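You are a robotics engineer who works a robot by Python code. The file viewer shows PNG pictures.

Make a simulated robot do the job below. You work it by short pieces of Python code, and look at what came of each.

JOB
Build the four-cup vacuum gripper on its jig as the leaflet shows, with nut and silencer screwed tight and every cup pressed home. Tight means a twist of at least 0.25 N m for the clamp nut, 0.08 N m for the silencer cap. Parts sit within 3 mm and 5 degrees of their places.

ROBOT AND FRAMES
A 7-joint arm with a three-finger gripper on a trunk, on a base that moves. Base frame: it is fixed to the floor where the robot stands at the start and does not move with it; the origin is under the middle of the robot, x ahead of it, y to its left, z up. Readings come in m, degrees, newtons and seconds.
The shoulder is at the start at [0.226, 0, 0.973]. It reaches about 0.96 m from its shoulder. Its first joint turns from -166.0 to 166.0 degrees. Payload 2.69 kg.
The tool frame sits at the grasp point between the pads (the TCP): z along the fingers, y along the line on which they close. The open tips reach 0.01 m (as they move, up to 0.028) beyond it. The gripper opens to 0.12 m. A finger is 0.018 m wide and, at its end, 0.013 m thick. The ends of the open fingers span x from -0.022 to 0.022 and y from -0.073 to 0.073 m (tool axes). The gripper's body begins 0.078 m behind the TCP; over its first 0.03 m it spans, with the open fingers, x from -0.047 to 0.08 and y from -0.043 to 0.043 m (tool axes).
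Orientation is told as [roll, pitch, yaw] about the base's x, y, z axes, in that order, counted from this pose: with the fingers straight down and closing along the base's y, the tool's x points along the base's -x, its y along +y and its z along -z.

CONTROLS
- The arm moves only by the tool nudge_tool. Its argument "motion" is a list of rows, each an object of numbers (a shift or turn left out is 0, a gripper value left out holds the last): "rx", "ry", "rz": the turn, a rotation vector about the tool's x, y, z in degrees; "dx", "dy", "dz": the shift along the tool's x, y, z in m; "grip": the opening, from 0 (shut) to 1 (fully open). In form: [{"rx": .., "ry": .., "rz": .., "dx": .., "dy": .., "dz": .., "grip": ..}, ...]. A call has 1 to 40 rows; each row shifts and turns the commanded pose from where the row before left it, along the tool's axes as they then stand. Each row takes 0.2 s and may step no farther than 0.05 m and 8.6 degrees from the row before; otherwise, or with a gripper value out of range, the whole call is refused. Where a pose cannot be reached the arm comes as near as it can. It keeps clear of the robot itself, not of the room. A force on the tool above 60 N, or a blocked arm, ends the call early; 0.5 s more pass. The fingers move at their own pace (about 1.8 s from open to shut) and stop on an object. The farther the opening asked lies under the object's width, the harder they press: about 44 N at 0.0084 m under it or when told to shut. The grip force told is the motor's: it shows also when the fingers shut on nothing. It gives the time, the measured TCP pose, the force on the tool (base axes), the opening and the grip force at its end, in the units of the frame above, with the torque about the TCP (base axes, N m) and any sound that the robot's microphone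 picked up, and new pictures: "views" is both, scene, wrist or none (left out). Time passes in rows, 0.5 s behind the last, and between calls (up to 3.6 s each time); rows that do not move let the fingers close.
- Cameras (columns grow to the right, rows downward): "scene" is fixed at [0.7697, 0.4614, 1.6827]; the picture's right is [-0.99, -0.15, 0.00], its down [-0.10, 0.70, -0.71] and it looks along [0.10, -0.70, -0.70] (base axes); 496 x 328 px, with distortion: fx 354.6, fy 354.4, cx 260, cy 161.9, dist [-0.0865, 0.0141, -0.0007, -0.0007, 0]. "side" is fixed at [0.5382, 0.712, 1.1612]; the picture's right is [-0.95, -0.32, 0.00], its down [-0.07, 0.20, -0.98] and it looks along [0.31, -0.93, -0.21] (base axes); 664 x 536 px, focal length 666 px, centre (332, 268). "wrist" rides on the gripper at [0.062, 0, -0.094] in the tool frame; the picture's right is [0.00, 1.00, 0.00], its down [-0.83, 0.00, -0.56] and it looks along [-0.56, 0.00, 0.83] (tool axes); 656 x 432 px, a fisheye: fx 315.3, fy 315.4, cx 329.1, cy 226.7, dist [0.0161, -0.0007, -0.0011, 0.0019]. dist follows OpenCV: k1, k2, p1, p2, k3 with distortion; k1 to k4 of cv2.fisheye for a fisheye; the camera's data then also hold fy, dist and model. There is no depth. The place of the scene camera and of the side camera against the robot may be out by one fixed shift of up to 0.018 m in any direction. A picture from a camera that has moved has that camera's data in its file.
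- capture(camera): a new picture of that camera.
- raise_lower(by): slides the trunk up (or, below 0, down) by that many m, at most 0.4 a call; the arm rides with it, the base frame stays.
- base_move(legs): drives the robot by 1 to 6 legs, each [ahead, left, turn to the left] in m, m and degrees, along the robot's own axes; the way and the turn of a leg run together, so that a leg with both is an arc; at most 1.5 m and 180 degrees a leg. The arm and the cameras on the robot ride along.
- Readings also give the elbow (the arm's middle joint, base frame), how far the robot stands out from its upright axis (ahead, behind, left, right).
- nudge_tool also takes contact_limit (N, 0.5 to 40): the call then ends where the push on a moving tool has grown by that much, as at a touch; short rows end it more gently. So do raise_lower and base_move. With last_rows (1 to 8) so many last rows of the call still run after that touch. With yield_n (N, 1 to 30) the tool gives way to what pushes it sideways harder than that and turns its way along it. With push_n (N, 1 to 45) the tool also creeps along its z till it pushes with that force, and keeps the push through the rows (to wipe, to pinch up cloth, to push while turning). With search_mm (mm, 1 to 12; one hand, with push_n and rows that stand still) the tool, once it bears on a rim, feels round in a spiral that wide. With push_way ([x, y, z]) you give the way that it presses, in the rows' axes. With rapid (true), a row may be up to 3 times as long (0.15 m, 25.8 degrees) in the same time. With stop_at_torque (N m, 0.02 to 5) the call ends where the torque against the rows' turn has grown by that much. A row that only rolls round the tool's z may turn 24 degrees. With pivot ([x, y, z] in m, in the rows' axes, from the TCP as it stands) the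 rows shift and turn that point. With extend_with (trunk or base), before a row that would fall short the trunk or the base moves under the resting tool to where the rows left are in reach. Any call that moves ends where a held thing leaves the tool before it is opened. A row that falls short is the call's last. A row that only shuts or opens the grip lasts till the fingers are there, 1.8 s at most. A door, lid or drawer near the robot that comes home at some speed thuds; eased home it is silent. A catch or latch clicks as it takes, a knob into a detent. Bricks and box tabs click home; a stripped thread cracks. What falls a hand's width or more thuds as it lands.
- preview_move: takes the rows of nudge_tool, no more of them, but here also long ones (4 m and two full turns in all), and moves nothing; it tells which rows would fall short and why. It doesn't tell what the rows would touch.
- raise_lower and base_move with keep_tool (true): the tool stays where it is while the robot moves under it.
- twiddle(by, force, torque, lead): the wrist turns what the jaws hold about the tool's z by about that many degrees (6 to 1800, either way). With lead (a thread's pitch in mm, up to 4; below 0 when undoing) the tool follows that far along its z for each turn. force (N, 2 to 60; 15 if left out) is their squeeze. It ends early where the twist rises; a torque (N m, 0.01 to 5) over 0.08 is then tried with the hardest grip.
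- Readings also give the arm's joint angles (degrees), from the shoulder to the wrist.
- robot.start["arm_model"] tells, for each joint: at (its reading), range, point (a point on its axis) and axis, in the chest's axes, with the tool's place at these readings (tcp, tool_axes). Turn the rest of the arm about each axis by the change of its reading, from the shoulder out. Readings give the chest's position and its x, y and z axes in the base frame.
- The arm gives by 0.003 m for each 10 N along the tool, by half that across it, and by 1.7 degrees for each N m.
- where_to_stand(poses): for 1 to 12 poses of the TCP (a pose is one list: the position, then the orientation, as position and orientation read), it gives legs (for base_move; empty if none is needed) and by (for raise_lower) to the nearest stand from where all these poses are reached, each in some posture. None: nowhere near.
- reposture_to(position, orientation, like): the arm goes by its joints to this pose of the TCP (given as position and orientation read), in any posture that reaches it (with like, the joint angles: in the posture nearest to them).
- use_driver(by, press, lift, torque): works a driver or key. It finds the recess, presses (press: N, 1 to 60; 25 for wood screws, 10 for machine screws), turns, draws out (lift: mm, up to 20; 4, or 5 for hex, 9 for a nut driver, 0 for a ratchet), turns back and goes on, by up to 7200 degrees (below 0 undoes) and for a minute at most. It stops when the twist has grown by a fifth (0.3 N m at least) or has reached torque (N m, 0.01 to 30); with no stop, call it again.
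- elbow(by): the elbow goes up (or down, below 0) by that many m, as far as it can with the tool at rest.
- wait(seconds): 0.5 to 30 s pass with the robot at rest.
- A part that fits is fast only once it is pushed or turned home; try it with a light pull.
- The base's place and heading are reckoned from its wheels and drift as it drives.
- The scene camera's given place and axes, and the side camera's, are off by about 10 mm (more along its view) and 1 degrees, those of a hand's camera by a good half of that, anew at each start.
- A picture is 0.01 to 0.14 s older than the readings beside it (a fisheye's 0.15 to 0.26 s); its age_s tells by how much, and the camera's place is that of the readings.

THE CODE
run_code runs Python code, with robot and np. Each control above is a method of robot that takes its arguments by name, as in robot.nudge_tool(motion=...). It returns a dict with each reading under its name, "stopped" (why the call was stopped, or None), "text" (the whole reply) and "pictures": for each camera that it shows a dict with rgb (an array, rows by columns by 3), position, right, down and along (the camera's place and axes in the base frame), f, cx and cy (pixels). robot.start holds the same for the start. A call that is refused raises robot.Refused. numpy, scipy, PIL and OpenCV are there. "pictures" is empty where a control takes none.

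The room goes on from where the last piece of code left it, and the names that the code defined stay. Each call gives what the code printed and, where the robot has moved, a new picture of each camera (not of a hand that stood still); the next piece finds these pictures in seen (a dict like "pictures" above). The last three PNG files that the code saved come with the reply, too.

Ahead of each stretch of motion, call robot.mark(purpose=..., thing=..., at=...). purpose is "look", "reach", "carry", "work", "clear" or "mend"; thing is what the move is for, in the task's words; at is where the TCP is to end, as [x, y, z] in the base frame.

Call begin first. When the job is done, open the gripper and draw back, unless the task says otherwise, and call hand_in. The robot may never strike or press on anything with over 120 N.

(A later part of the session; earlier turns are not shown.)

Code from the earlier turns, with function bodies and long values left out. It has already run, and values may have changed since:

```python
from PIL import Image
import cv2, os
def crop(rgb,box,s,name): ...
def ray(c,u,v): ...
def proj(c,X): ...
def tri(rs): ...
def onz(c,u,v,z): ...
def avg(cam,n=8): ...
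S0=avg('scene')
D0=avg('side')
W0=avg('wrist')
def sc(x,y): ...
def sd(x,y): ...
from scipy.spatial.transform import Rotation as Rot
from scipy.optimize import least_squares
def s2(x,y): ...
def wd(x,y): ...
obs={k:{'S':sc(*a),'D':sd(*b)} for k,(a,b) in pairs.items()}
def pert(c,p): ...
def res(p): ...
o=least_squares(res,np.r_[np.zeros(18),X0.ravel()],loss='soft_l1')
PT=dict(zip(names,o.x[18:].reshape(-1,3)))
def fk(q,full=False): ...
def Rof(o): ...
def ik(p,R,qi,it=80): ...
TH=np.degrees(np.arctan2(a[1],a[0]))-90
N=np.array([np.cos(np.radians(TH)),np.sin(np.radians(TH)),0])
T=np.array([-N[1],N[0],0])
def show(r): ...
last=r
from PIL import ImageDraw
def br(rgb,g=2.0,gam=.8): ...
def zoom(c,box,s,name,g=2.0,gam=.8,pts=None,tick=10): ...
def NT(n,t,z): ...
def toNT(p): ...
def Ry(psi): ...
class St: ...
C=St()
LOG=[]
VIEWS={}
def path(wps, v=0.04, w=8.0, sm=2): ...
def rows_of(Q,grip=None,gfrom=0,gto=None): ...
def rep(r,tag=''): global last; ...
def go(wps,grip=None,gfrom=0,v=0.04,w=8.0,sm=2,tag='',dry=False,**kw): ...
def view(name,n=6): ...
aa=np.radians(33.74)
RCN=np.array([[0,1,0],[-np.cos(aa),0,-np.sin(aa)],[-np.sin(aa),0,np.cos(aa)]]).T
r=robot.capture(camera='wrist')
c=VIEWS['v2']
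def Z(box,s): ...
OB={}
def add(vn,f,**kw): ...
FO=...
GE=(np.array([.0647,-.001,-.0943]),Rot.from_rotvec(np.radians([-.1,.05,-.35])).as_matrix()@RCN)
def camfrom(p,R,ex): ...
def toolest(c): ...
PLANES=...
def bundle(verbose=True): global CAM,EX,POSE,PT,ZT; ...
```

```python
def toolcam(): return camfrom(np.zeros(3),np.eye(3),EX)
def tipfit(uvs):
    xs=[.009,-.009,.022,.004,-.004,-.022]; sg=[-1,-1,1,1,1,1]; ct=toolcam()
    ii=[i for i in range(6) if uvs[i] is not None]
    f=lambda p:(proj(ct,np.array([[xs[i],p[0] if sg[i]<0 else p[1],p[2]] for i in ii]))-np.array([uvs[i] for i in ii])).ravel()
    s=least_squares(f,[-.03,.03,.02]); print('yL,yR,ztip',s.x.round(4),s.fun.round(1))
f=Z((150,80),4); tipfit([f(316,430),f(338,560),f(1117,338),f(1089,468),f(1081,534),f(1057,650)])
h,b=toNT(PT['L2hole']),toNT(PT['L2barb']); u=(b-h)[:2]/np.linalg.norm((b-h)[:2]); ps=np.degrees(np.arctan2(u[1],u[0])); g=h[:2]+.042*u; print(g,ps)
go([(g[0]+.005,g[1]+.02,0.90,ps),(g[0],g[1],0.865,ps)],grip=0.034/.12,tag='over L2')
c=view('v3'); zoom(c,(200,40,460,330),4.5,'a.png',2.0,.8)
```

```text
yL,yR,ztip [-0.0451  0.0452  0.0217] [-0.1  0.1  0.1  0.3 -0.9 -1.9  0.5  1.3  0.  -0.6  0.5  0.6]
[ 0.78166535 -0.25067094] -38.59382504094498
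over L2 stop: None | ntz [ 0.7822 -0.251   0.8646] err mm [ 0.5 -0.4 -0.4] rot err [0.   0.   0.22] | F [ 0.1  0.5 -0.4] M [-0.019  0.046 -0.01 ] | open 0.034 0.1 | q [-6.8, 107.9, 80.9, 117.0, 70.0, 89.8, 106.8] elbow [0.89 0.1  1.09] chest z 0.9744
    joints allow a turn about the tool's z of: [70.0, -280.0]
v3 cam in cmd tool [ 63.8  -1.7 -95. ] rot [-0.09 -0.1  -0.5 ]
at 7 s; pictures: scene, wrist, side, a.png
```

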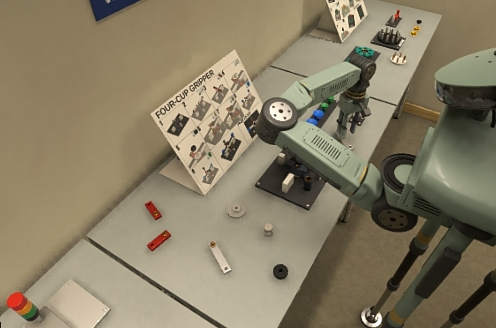

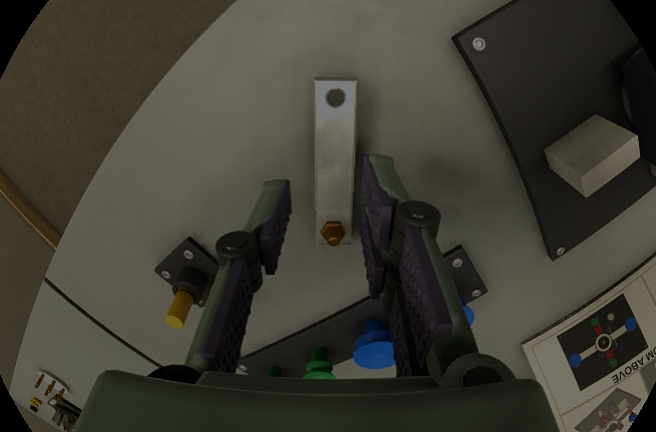

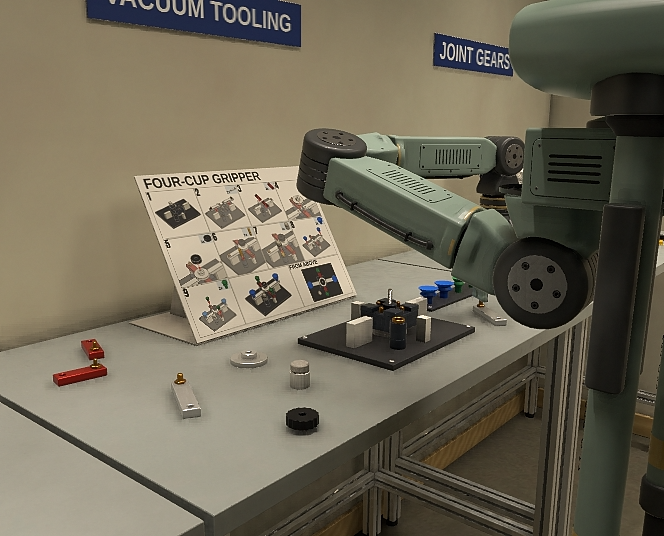

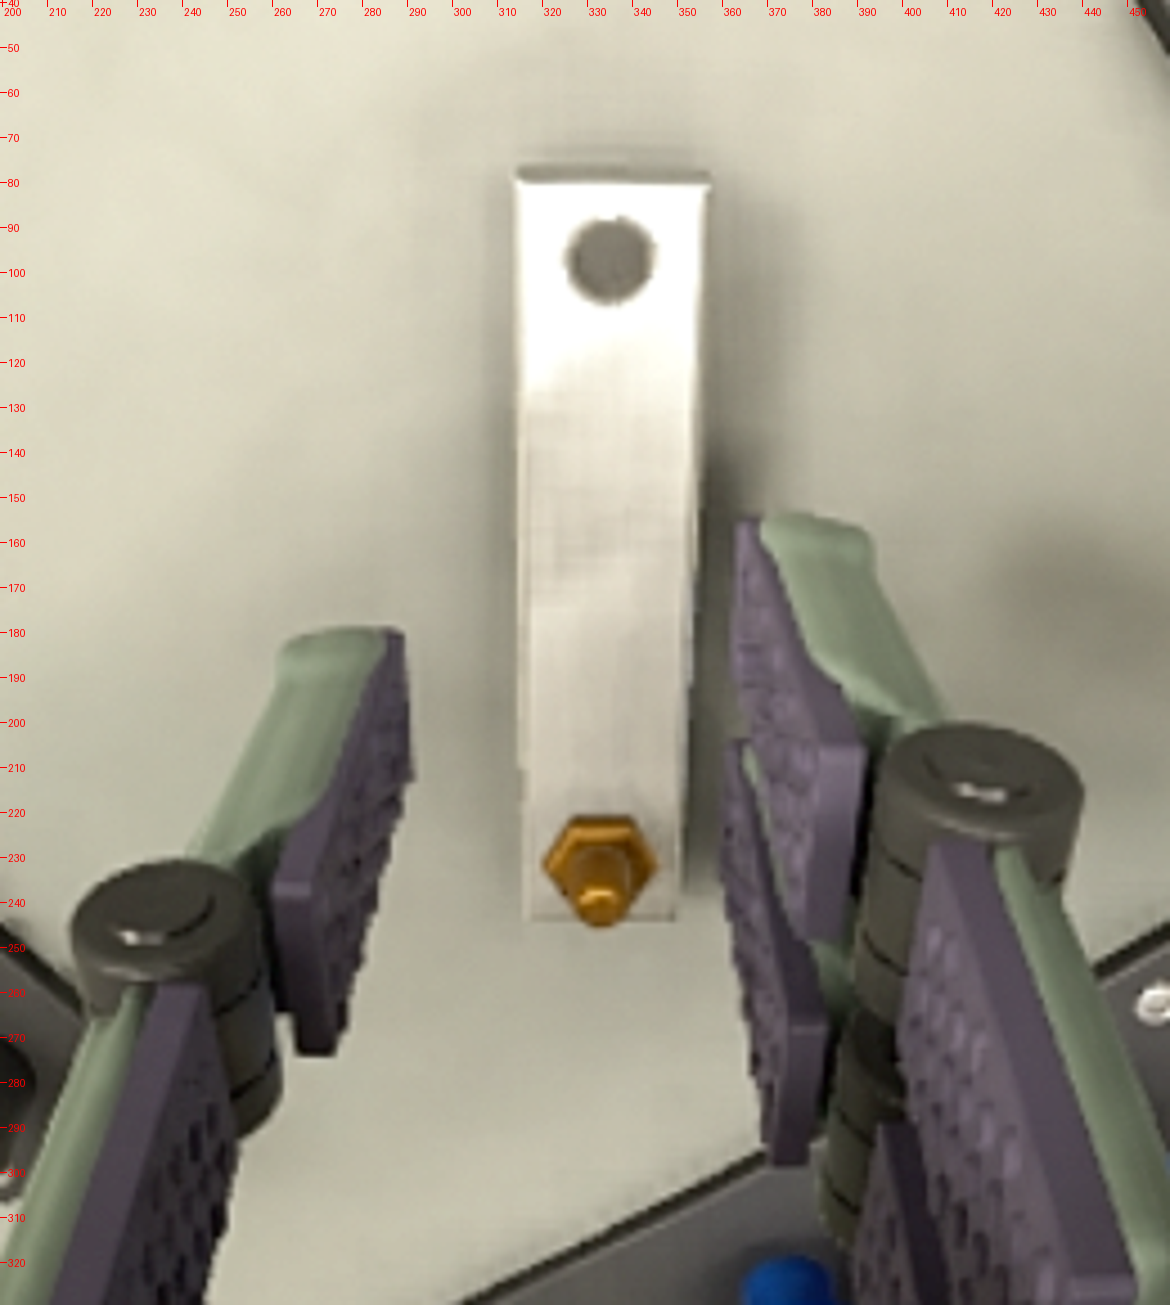

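```python
f=Z((200,40),4.5); tipfit([f(403,631),f(413,779),f(737,519),None,f(727,741),f(721,872)])
add('v3',f,L2hole=(610,260),L2barb=(600,908),rack1=(1156,1005))
c=VIEWS['v3']
def zoomn(c,items,name,g=2.0,gam=.8,h=14,s=8,cam=None,per=6):
    # tiles centred on predicted places of named points
    tiles=[]
    for k,uv in items.items():
        u,v=int(round(uv[0])),int(round(uv[1])); box=(u-h,v-h,u+h,v+h)
        im=Image.fromarray(br(c['rgb'],g,gam)).crop(box).resize((2*h*s,2*h*s),Image.BICUBIC); d=ImageDraw.Draw(im)
        x=(uv[0]-box[0]+.5)*s;y=(uv[1]-box[1]+.5)*s; d.ellipse([x-2,y-2,x+2,y+2],fill=(255,0,0)); d.text((2,2),k,fill=(255,0,0)); tiles.append(im)
    W=2*h*s; out=Image.new('RGB',(W*min(per,len(tiles)),W*((len(tiles)+per-1)//per)))
    for i,t in enumerate(tiles): out.paste(t,(W*(i%per),W*(i//per)))
    out.save(name)
def camof(vn): return CAM[vn] if vn in CAM else camfrom(*toolest(VIEWS[vn]),EX)
def blob(c,uv,rad):
    # centre of a bright screw head on its dark plate
    g=c['rgb'].astype(float).mean(2); uv=np.array(uv,float); yy,xx=np.mgrid[:g.shape[0],:g.shape[1]]
    for _ in range(4):
        d=np.hypot(xx-uv[0],yy-uv[1]); m=d<rad; bg=np.median(g[(d>rad-1)&(d<rad+.5)]); hi=np.percentile(g[m],85)
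        w=np.clip((g-bg-.15*(hi-bg))/(.45*(hi-bg)),0,1)*m; uv=np.array([(w*xx).sum(),(w*yy).sum()])/w.sum()
    return uv
def screws(vn,ks,dia=.0085,out='b.png'):
    cam=camof(vn); it={}
    for k in ks:
        uv=proj(cam,PT[k])[0]; rad=315*dia/2/np.linalg.norm(PT[k]-cam['position'])*1.25+2
        b=blob(VIEWS[vn],uv,rad); it[k]=b; OB[k][vn]=tuple(b); print(k,uv.round(1),(b-uv).round(1))
    return it
print(proj(camof('v3'),np.array([PT['L2hole'],PT['L2barb'],PT['yel']])),OB['L2hole']['v3'],OB['L2barb']['v3'])
OB['yp1']['v3']=(188.5,254);
it=screws('v3',['screw_right','screw_far']); zoomn(c,it,'b.png')
zoom(c,(140,215,250,340),8,'a.png'); zoom(c,(435,100,656,310),5,'c.png')
```

```text
yL,yR,ztip [-0.0173  0.0172  0.0288] [ 0.  -0.1 -0.  -0.3  0.6 -0.8 -0.  -0.1 -0.7  0.9]
[[327.31754244  97.04207695]
 [326.76088793 239.25262135]
 [168.70186864 319.82838326]] (335.05555555555554, 97.27777777777777) (332.83333333333337, 241.27777777777777)
screw_right [472.1  41.4] [6.3 2.1]
screw_far [556.5 250.8] [7.1 6.1]
at 7 s; pictures: b.png, a.png, c.png
```

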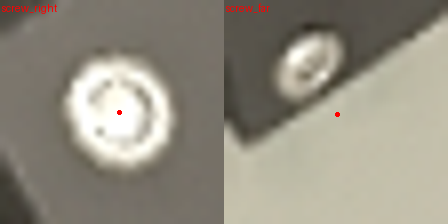

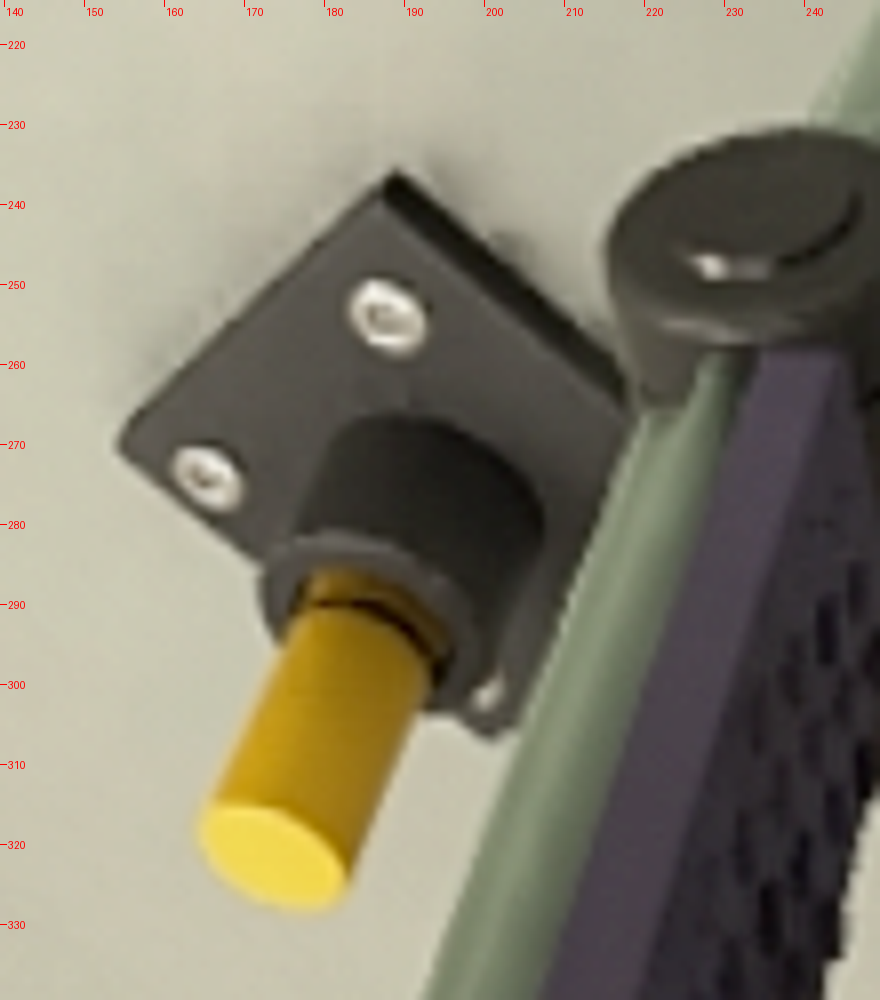

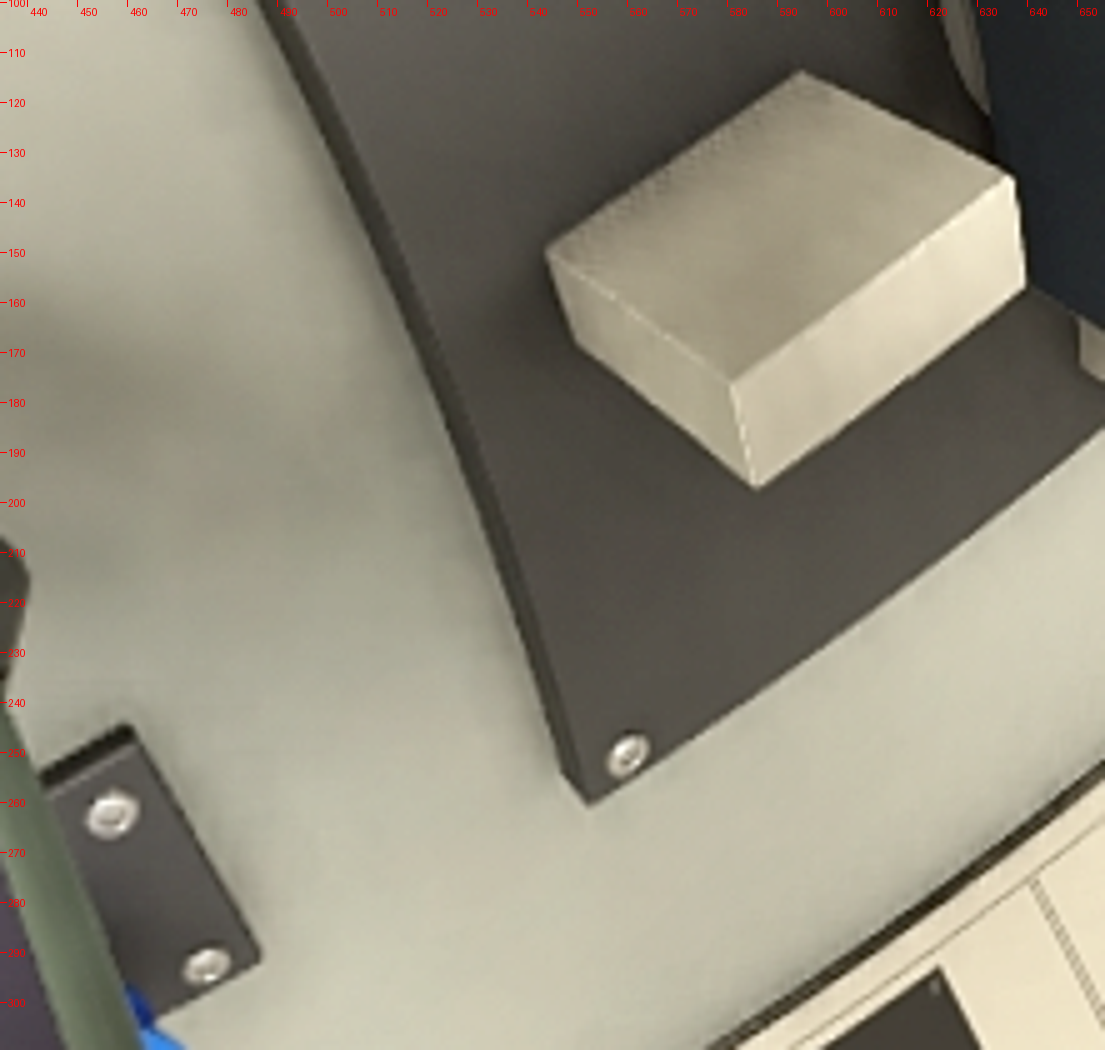

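```python
add('v3',Z((140,215),8),yp1=(388,317),yp4=(208,479),yel=(272,857))
add('v3',Z((435,100),5),screw_far=(628,755),rack1=(112,813),rack2=(207,966),supR2=(1014,177),supR3=(1026,287))
bundle()
```

```text
cost 55.5 EX mm [  9.79   2.51 -11.28] deg [ 0.54  0.09 -0.24] sd [0.66 0.5  2.24] [0.08 0.13 0.15] ztip 0.0105
v1 [-0.2 -0.4  0.2] [-0.01 -0.02 -0.07] rms 0.24 [('supR2', [-1.0, -0.1])]
v2 [ 1.2  1.1 -0.3] [0.03 0.01 0.39] rms 0.18 []
v0 [5.2 1.2 0.7] [-0.14  0.03 -0.37] rms 0.45 [('tube', [0.4, 1.1])]
v3 [-0.2 -0.2 -0. ] [-0.   -0.03 -0.03] rms 0.1 []
finger res [[-0.0, -0.1], [-0.0, 0.1], [-0.1, -0.4], [0.1, -0.1], [0.3, 0.3], [-0.1, 0.3]]
screw_near [0.7688, 0.0892, 0.8088]; screw_left [0.9404, 0.0897, 0.8087]; screw_right [0.7693, -0.143, 0.8088]; stud [0.8557, -0.0266, 0.8812]; tube [0.8004, 0.0285, 0.853]; nut [0.7358, 0.3213, 0.8137]; sil [0.8245, 0.2279, 0.8282]; yel [0.786, -0.3863, 0.8488]; b1 [0.9154, -0.2457, 0.834]; b2 [0.9152, -0.3059, 0.8337]; g1 [0.9152, -0.3653, 0.8341]; g2 [0.9146, -0.4238, 0.8343]; screw_far [0.9408, -0.1426, 0.8087]; disc [0.9464, 0.2089, 0.8131]; L1hole [0.8625, 0.3844, 0.8093]; L1barb [0.9323, 0.3461, 0.8208]; R1hole [1.0771, 0.4339, 0.8094]; R1barb [1.0694, 0.3881, 0.821]; R2hole [1.1819, 0.3325, 0.8094]; R2barb [1.1382, 0.3481, 0.8206]; leafBR [1.0622, -0.2044, 0.8002]; leafBL [1.0628, 0.2127, 0.7999]; leafTR [1.2143, -0.2074, 1.0612]; leafTL [1.2119, 0.2131, 1.0618]; L2hole [0.7509, -0.2215, 0.8094]; L2barb [0.8136, -0.2718, 0.8212]; pinF [0.8312, -0.0269, 0.8556]; pinL [0.8551, -0.0027, 0.8556]; pinB [0.8792, -0.0266, 0.8557]; pinR [0.8551, -0.0506, 0.8556]; supF1 [0.7796, -0.0348, 0.8469]; supF2 [0.7793, -0.0193, 0.8469]; supF3 [0.7972, -0.0187, 0.8469]; supF4 [0.7972, -0.0347, 0.8469]; supL1 [0.8471, 0.0318, 0.8469]; supL2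 [0.847, 0.0795, 0.8469]; supL3 [0.8628, 0.0795, 0.8469]; supL4 [0.8632, 0.0312, 0.8469]; supB1 [0.913, -0.0341, 0.8469]; supB2 [0.9133, -0.019, 0.8469]; supB3 [0.931, -0.0187, 0.8469]; supB4 [0.931, -0.0343, 0.8469]; supR2 [0.8475, -0.0852, 0.847]; supR3 [0.8631, -0.0851, 0.8469]; rack1 [0.894, -0.2204, 0.8046]; rack2 [0.9365, -0.2204, 0.8044]; yp1 [0.7685, -0.3687, 0.8058]; yp4 [0.7684, -0.4012, 0.8071]
at 7 s; pictures: none, as the robot has not moved
```

```python
def go(wps,grip=None,gfrom=0,v=0.04,w=8.0,sm=2,tag='',dry=False,then=None,first=None,**kw):
    Q=path(wps,v,w,sm); rows,p,R=rows_of(Q,grip,gfrom)
    if first is not None: rows=[dict(grip=float(first))]+rows
    if then is not None: rows+=[dict(dz=0.),dict(grip=float(then))]
    if dry:
        print(len(rows),robot.preview_move(motion=rows)['text']); return
    r=robot.nudge_tool(motion=rows,**kw)
    C.p=p;C.R=R;C.psi=Q[-1][3]
    for gg in(first,grip,then):
        if gg is not None: C.g=gg
    rep(r,tag); return r
def view(name,n=6):
    a=robot.capture(camera='wrist')['pictures']['wrist']; robot.capture(camera='wrist')
    c=avg('wrist',n); c['cmd']=(C.p.copy(),C.R.copy()); c['read']=(np.array(last['position']),Rof(last['orientation'])); c['open']=last['opening']; VIEWS[name]=c
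    Rc=np.c_[c['right'],c['down'],c['along']]
    sh=cv2.phaseCorrelate(a['rgb'][:150].mean(2),c['rgb'][:150].mean(2))[0]
    print(name,'cam in cmd tool',(C.R.T@(c['position']-C.p)*1000).round(1),'rot',np.degrees(Rot.from_matrix(C.R.T@Rc@RCN.T).as_rotvec()).round(2),'settle px',np.round(sh,2),(1e3*(a['position']-c['position'])).round(1))
    return c
h,b=toNT(PT['L2hole']),toNT(PT['L2barb']); u=(b-h)[:2]/np.linalg.norm((b-h)[:2]); ps=np.degrees(np.arctan2(u[1],u[0])); g=h[:2]+.042*u; print(g,ps)
go([(g[0],g[1],0.850,ps),(g[0],g[1],0.8303,ps)],v=.015,then=0.011/.12,tag='grasp L2')
c=view('v4'); zoom(c,(230,40,430,330),4.5,'a.png',2.0,.8)
```

```text
[ 0.78368217 -0.24779405] -38.771617811766276
grasp L2 stop: None | ntz [ 0.7841 -0.2482  0.8306] err mm [ 0.4 -0.4  0.3] rot err [ 0.08 -0.06 -0.  ] | F [-0.6  0.1 -0.2] M [-0.028 -0.011  0.   ] | open 0.0222 40.9 | q [-7.1, 105.5, 84.7, 118.9, 74.0, 87.2, 106.7] elbow [0.89 0.1  1.07] chest z 0.9744
    mean force: [0.07, -0.06, -0.12] | joints allow a turn about the tool's z of: [70.0, -280.0]
v4 cam in cmd tool [ 62.4  -2.7 -94.1] rot [-0.09 -0.08 -0.29] settle px [ 0.5  -0.01] [0. 0. 0.]
at 9 s; pictures: scene, wrist, side, a.png
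```

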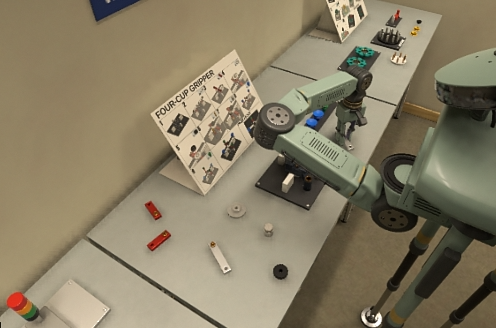

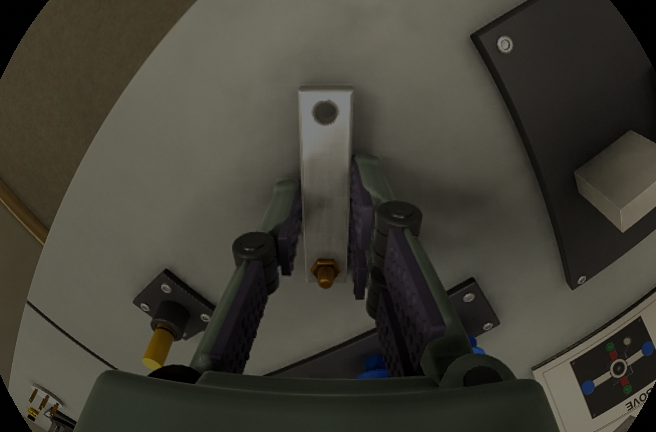

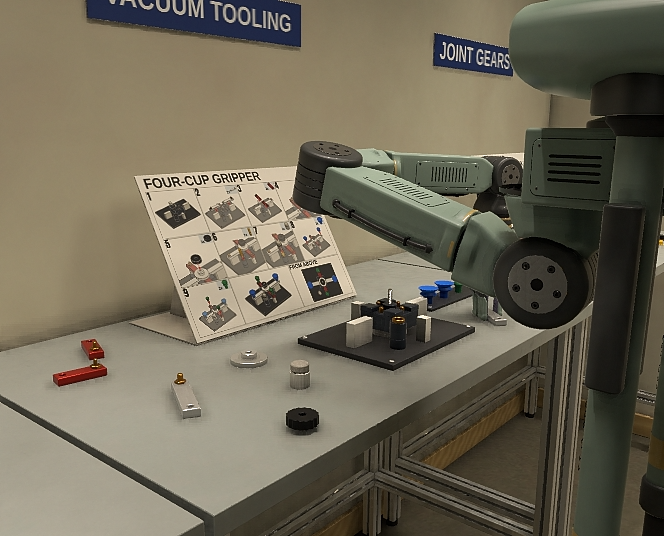

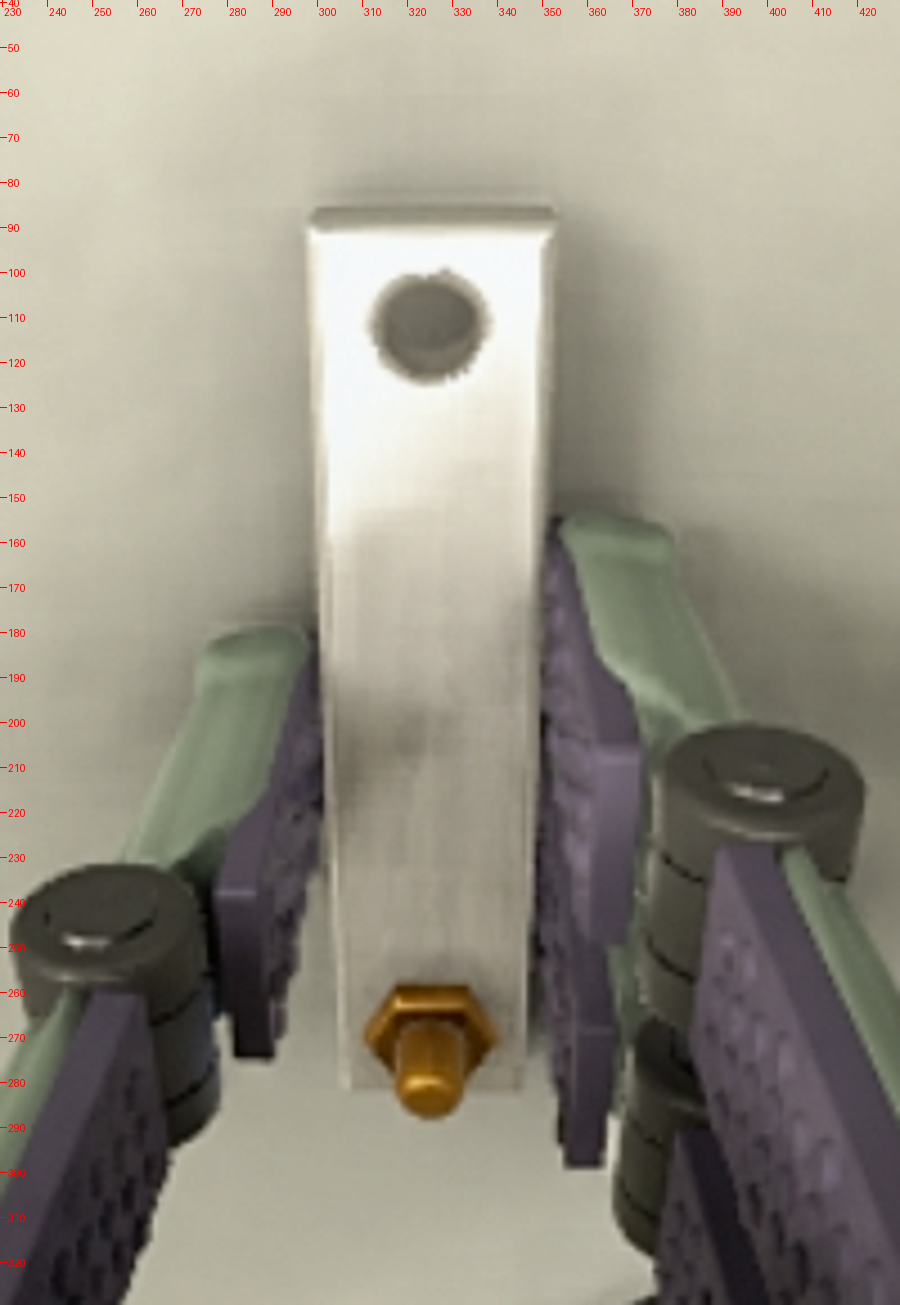

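```python
it=screws('v4',['screw_right','rack1','rack2','yp1']); zoomn(VIEWS['v4'],it,'b.png')
ct=toolcam(); zarm=0.8303-0.8094
hole=onz(ct,*Z((230,40),4.5)(428,326),zarm); barb=onz(ct,*Z((230,40),4.5)(431,1092),zarm-.0118); print(hole,barb)
pin=toNT(PT['pinL'])
robot.mark(purpose='carry',thing='long arm',at=NT(pin[0],pin[1]+hole[0],0.8777).tolist())
p=toNT(C.p)
wps=[(p[0],p[1],0.875,C.psi),(0.80,-0.19,0.935,-10),(pin[0],pin[1]+hole[0]-.02,0.935,88),(pin[0],pin[1]+hole[0],0.92,90),(pin[0],pin[1]+hole[0],0.90,90)]
go(wps,dry=True); go(wps,tag='over pinL')
c=view('v5'); zoom(c,(220,0,440,300),4.5,'a.png',2.0,.8)
```

```text
screw_right [504.7  44.5] [-0.2 -0.6]
rack1 [468.5 296.1] [-0.3  0.6]
rack2 [487.4 325.3] [ 6.9 11.2]
yp1 [166.2 287.7] [-0.7  0.1]
[ 0.04301622 -0.00035533  0.0209    ] [-3.76004453e-02 -8.69824544e-06  9.10000000e-03]
21 every row is in reach
over pinL stop: None | ntz [0.8544 0.0397 0.8997] err mm [-0.7 -0.7 -0.3] rot err [-0.1  -0.1   0.12] | F [0.1 0.1 0.1] M [-0.011 -0.026  0.01 ] | open 0.0222 43.7 | q [-62.8, 108.2, 67.8, 132.2, 61.8, 93.2, 16.2] elbow [0.72 0.37 1.1 ] chest z 0.974
    joints allow a turn about the tool's z of: [160.0, -70.0]
v5 cam in cmd tool [ 64.3   3.4 -93.9] rot [ 0.06  0.03 -0.37] settle px [0.49 0.  ] [0. 0. 0.]
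at 14 s; pictures: scene, wrist, side, b.png, a.png
```

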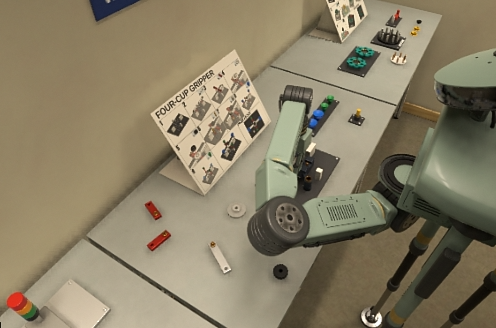

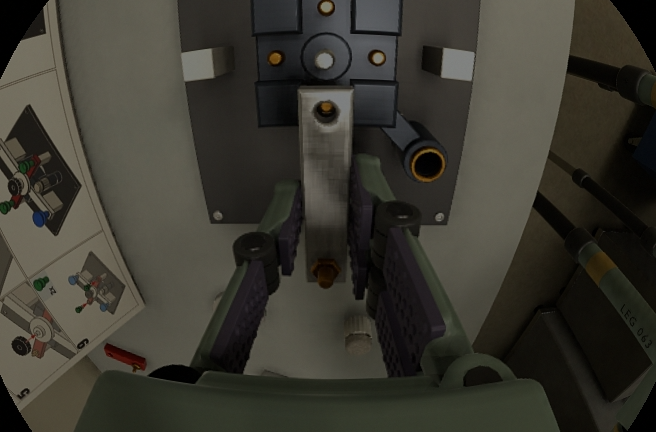

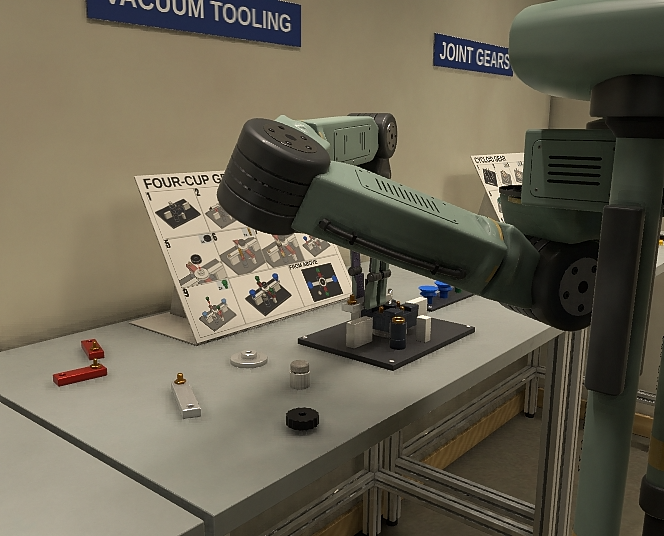

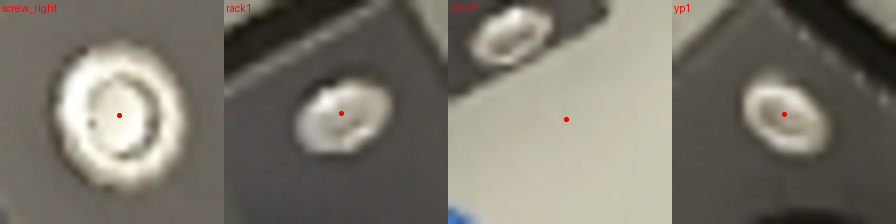

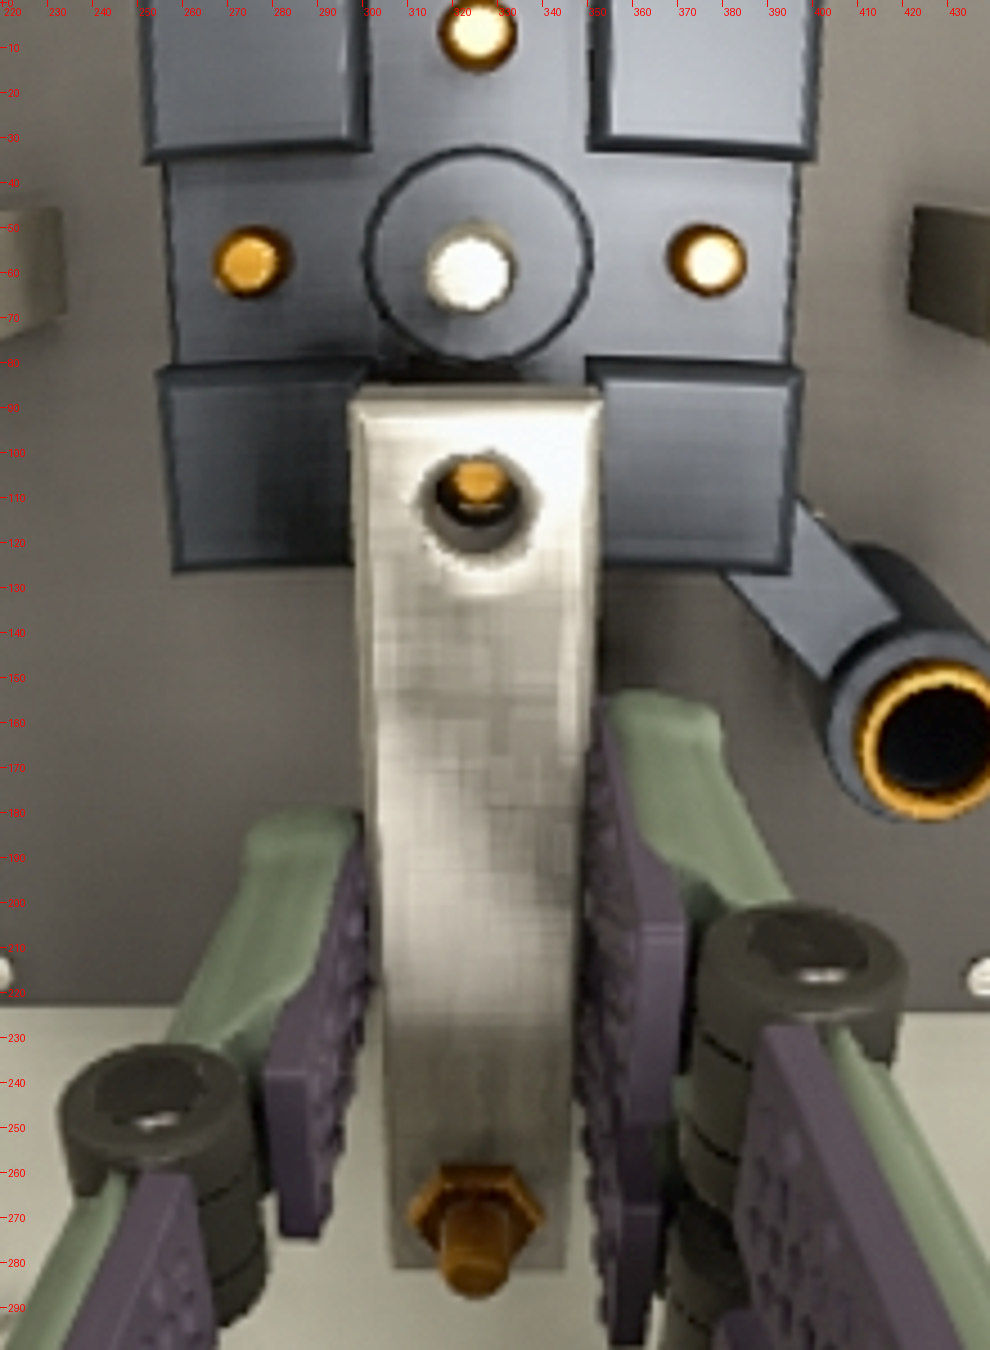

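```python
OB['rack2']['v4']=(494.3+(63-118)/8,336.5+(34-118)/8)
f=Z((220,0),4.5)
add('v5',f,pinB=(246,264),pinF=(711,260),pinR=(477,31),stud=(469,273))
OB['tube']['v5']=None
c=VIEWS['v5']; cam=camof('v5')
def circfit(c,cam,ctr,rad,chan,sign,span=.0015,n=72,arc=(0,360),fixr=False,it=3):
    # fit a level circle (centre x,y and radius) to the strongest radial edge
    im=cv2.GaussianBlur(chan(c['rgb'].astype(np.float32)),(0,0),.6); ctr=np.array(ctr,float)
    for _ in range(it):
        A=np.radians(np.linspace(arc[0],arc[1],n,endpoint=False)); rs=rad+np.linspace(-span,span,41); pts=[]
        for a in A:
            d=np.array([np.cos(a),np.sin(a),0]); uv=proj(cam,ctr+rs[:,None]*d).astype(np.float32)
            v=cv2.remap(im,uv[None,:,0],uv[None,:,1],cv2.INTER_CUBIC)[0]; g=np.gradient(v); g=np.abs(g) if sign==0 else sign*g
            w=np.clip(g-.6*g.max(),0,None)
            if g.max()>0 and w.sum()>0:
                j=g.argmax(); w=w*(np.abs(np.arange(41)-j)<9); pts.append(ctr[:2]+(w*rs).sum()/w.sum()*d[:2])
        pts=np.array(pts); r0=rad
        s=least_squares(lambda p:np.r_[np.hypot(*(pts-p[:2]).T)-p[2],(p[2]-r0)*(100 if fixr else 0)],np.r_[ctr[:2],rad],loss='cauchy',f_scale=.00015,x_scale=.001)
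        ctr[:2]=s.x[:2];rad=s.x[2]
    return ctr,rad,np.median(np.abs(s.fun))
gray=lambda a:a.mean(2); brass=lambda a:a[...,0]-a[...,2]
def ring(cam,ctr,rad,n=36): 
    A=np.linspace(0,2*np.pi,n,endpoint=False); return proj(cam,np.array(ctr)+rad*np.c_[np.cos(A),np.sin(A),0*A])
t,rr,e=circfit(c,cam,PT['tube'],.0075,brass,1,span=.002); print(toNT(t),rr,e); OB['tube']['v5']=tuple(proj(cam,t)[0])
it=screws('v5',['screw_near','screw_left']); zoomn(c,it,'b.png')
zoom(c,(170,30,490,240),4.5,'a.png',pts=ring(cam,t,rr))
# the given camera place = tool-fixed part + room-fixed part
vs=[v for v in VIEWS if VIEWS[v]['cmd']]
A=np.vstack([np.c_[VIEWS[v]['cmd'][1][:2,:2],np.eye(2)] for v in vs]); b=np.concatenate([(VIEWS[v]['position']-VIEWS[v]['cmd'][0])[:2] for v in vs])
x=np.linalg.lstsq(A,b,rcond=None)[0]; print(x*1e3,(A@x-b)*1e3)
```

```text
[0.79967539 0.02945323 0.85302594] 0.007455544873789002 9.580767782441969e-05
screw_near [439.3 217. ] [0.7 3.3]
screw_left [214.1 215.3] [-0.2  2.4]
[62.4375348   0.7489404  -3.18440967 -0.82955597] [ 0.63428535 -0.01819045 -0.38420611 -0.80321301 -0.17617217  0.91651428
 -0.07390707 -0.09511082]
at 14 s; pictures: b.png, a.png
```

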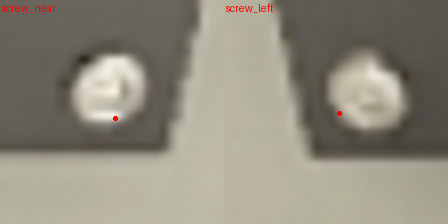

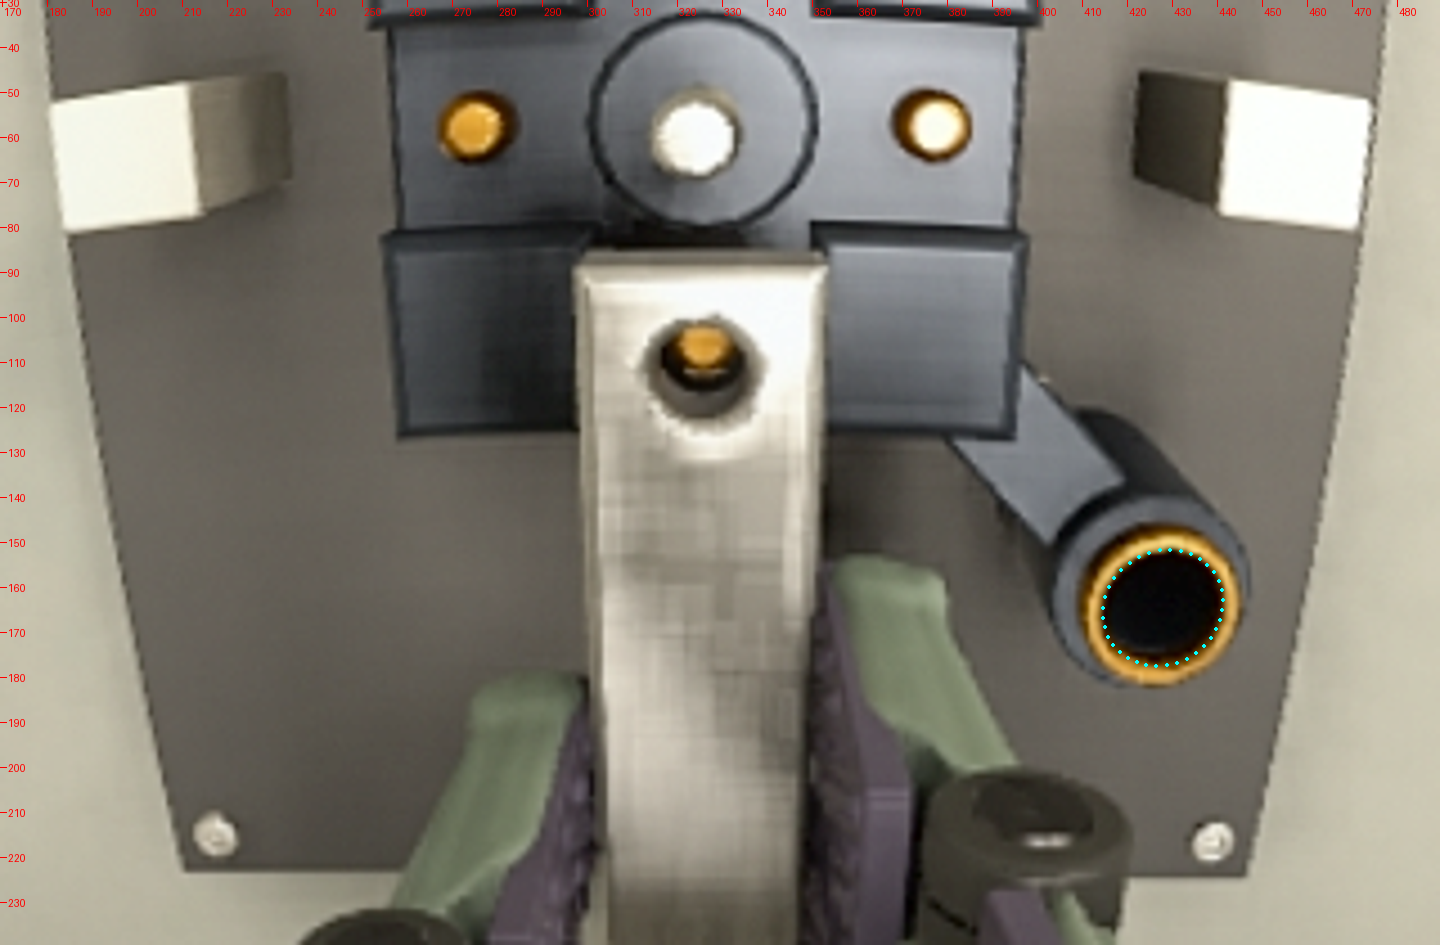

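```python
add('v5',Z((170,30),4.5),screw_near=(1213,842),screw_left=(215,834),supB1=(188,83),supB2=(200,215),supB3=(63,233),supB4=(49,103),supF1=(1372,100),supF2=(1358,230),supF3=(1220,214),supF4=(1228,80),pinL=(704,345))
def toolest(c):
    Rc=np.c_[c['right'],c['down'],c['along']]; R1=Rot.from_matrix(Rc@GE[1].T)
    Rs=[R1.as_matrix(),c['read'][1]]+([c['cmd'][1]] if c['cmd'] else [])
    R=Rot.from_matrix(np.array(Rs)).mean().as_matrix()
    ps=[c['position']-R@np.array([.0622,.0005,-.0943])-np.array([-.003,-.0008,0]),c['read'][0]]+([c['cmd'][0]] if c['cmd'] else [])
    return np.mean(ps,0),R
bundle()
def intool(vn,X): p,R=POSE[vn]; return R.T@(X-p)
ct=toolcam(); hole=onz(ct,*Z((220,0),4.5)(478,503),zarm)
print('hole',hole,'pin in tool',intool('v5',PT['pinL']),'stud',intool('v5',PT['stud']),'pinR',intool('v5',PT['pinR']),'F,B',intool('v5',PT['pinF']),intool('v5',PT['pinB']))
print('pose-cmd',toNT(POSE['v5'][0]-C.p)*1e3)
```

```text
cost 72.2 EX mm [ 10.52   2.98 -11.73] deg [ 0.55  0.04 -0.16] sd [0.52 0.39 2.21] [0.07 0.1  0.12] ztip 0.0105
v1 [-0.1 -0.1 -0. ] [ 0.01 -0.03 -0.01] rms 0.24 [('supR2', [-1.1, -0.1])]
v2 [ 1.3  1.5 -0.5] [0.02 0.01 0.44] rms 0.21 []
v0 [5.3 1.9 0.5] [-0.11  0.04 -0.28] rms 0.46 [('tube', [0.3, 1.1])]
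v3 [-0.3 -0.2  0.1] [-0.   -0.04 -0.01] rms 0.12 []
v4 [ 0.2  0.2 -0.4] [0.01 0.03 0.01] rms 0.07 []
v5 [-0.1 -0.6  3.5] [ 0.02  0.   -0.09] rms 0.15 []
finger res [[-0.0, 0.7], [0.0, 0.7], [-1.5, 0.2], [-1.3, 0.3], [-0.9, 0.6], [-1.3, 0.5]]
screw_near [0.7685, 0.0901, 0.8092]; screw_left [0.9404, 0.0901, 0.8091]; screw_right [0.7689, -0.1416, 0.8093]; stud [0.855, -0.0252, 0.8822]; tube [0.7998, 0.0295, 0.854]; nut [0.7356, 0.3221, 0.8142]; sil [0.8242, 0.2287, 0.8288]; yel [0.7854, -0.3853, 0.8493]; b1 [0.9148, -0.2444, 0.8346]; b2 [0.9146, -0.3046, 0.8343]; g1 [0.9146, -0.3639, 0.8348]; g2 [0.914, -0.4226, 0.8349]; screw_far [0.9405, -0.1414, 0.8092]; disc [0.946, 0.2098, 0.8137]; L1hole [0.8623, 0.3852, 0.8099]; L1barb [0.9321, 0.3468, 0.8213]; R1hole [1.0769, 0.4346, 0.8099]; R1barb [1.0691, 0.3888, 0.8216]; R2hole [1.1816, 0.3332, 0.8099]; R2barb [1.1379, 0.3489, 0.8212]; leafBR [1.0614, -0.2031, 0.8009]; leafBL [1.0624, 0.2136, 0.8006]; leafTR [1.2135, -0.2063, 1.0618]; leafTL [1.2115, 0.2138, 1.0624]; L2hole [0.7504, -0.2201, 0.8099]; L2barb [0.8131, -0.2705, 0.8218]; pinF [0.8308, -0.0256, 0.8564]; pinL [0.8546, -0.0012, 0.8565]; pinB [0.8787, -0.0252, 0.8565]; pinR [0.8548, -0.0492, 0.8564]; supF1 [0.7792, -0.0335, 0.8477]; supF2 [0.779, -0.0178, 0.8476]; supF3 [0.7966, -0.0175, 0.8477]; supF4 [0.7969, -0.0333, 0.8477]; supL1 [0.8466, 0.0329, 0.8477]; supL2 [0.8465, 0.0806, 0.8477]; supL3 [0.8623, 0.0805, 0.8477]; supL4 [0.8626, 0.0324, 0.8477]; supB1 [0.9125, -0.0329, 0.8477]; supB2 [0.9125, -0.0174, 0.8477]; supB3 [0.9303, -0.0173, 0.8477]; supB4 [0.9302, -0.0331, 0.8477]; supR2 [0.8469, -0.084, 0.8477]; supR3 [0.8626, -0.0839, 0.8476]; rack1 [0.8936, -0.2192, 0.8053]; rack2 [0.9359, -0.2191, 0.8053]; yp1 [0.768, -0.3679, 0.8059]; yp4 [0.7678, -0.4005, 0.8072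]
hole [0.04379403 0.00049213 0.0209    ] pin in tool [0.04063105 0.0001178  0.0467455 ] stud [ 0.06459826 -0.00028804  0.02105223] pinR [ 8.86267470e-02 -6.29457565e-05  4.68434928e-02] F,B [0.06499653 0.02394795 0.04679864] [ 0.06462147 -0.02395333  0.0467968 ]
pose-cmd [-0.40942141 -0.92282318  3.21743217]
at 14 s; pictures: none, as the robot has not moved
```

```python
def toolshift(dx,dy): return toNT(C.R@np.array([dx,dy,0]))[:2]
def sync(xy=False):
    p=np.array(last['position'])
    C.p=p.copy() if xy else np.r_[C.p[:2],p[2]]
p=toNT(C.p); s=p[:2]+toolshift(-.0031,-.0003)
r=go([(s[0],s[1],p[2]-.007,90),(s[0],s[1],p[2]-.0275,90)],v=.003,sm=1,contact_limit=6,tag='set L2')
if r['stopped']: sync()
c=view('v6'); zoom(c,(220,0,440,300),4.5,'a.png',2.0,.8)
```

```text
set L2 stop: stopped in row 10: the force on the tool changed by as much as was asked; the commanded pose now lies on the row's line, as far along as the tool got | ntz [0.854  0.0413 0.88  ] err mm [-1.5 -2.1  7.5] rot err [-0.2  -0.1   0.12] | F [-0.2 -3.3  0.5] M [ 0.024 -0.033  0.   ] | open 0.0222 44.0 | q [-63.1, 106.9, 70.4, 133.8, 64.5, 91.6, 15.9] elbow [0.73 0.38 1.09] chest z 0.974
    joints allow a turn about the tool's z of: [160.0, -80.0] | stopped in row 10: the force on the tool changed by as much as was asked; the commanded pose now lies on the row's line, as far along as the tool got
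v6 cam in cmd tool [ 63.5   2.1 -93.8] rot [ 0.1   0.02 -0.46] settle px [0.5  0.01] [0. 0. 0.]
at 16 s; pictures: scene, wrist, side, a.png
```

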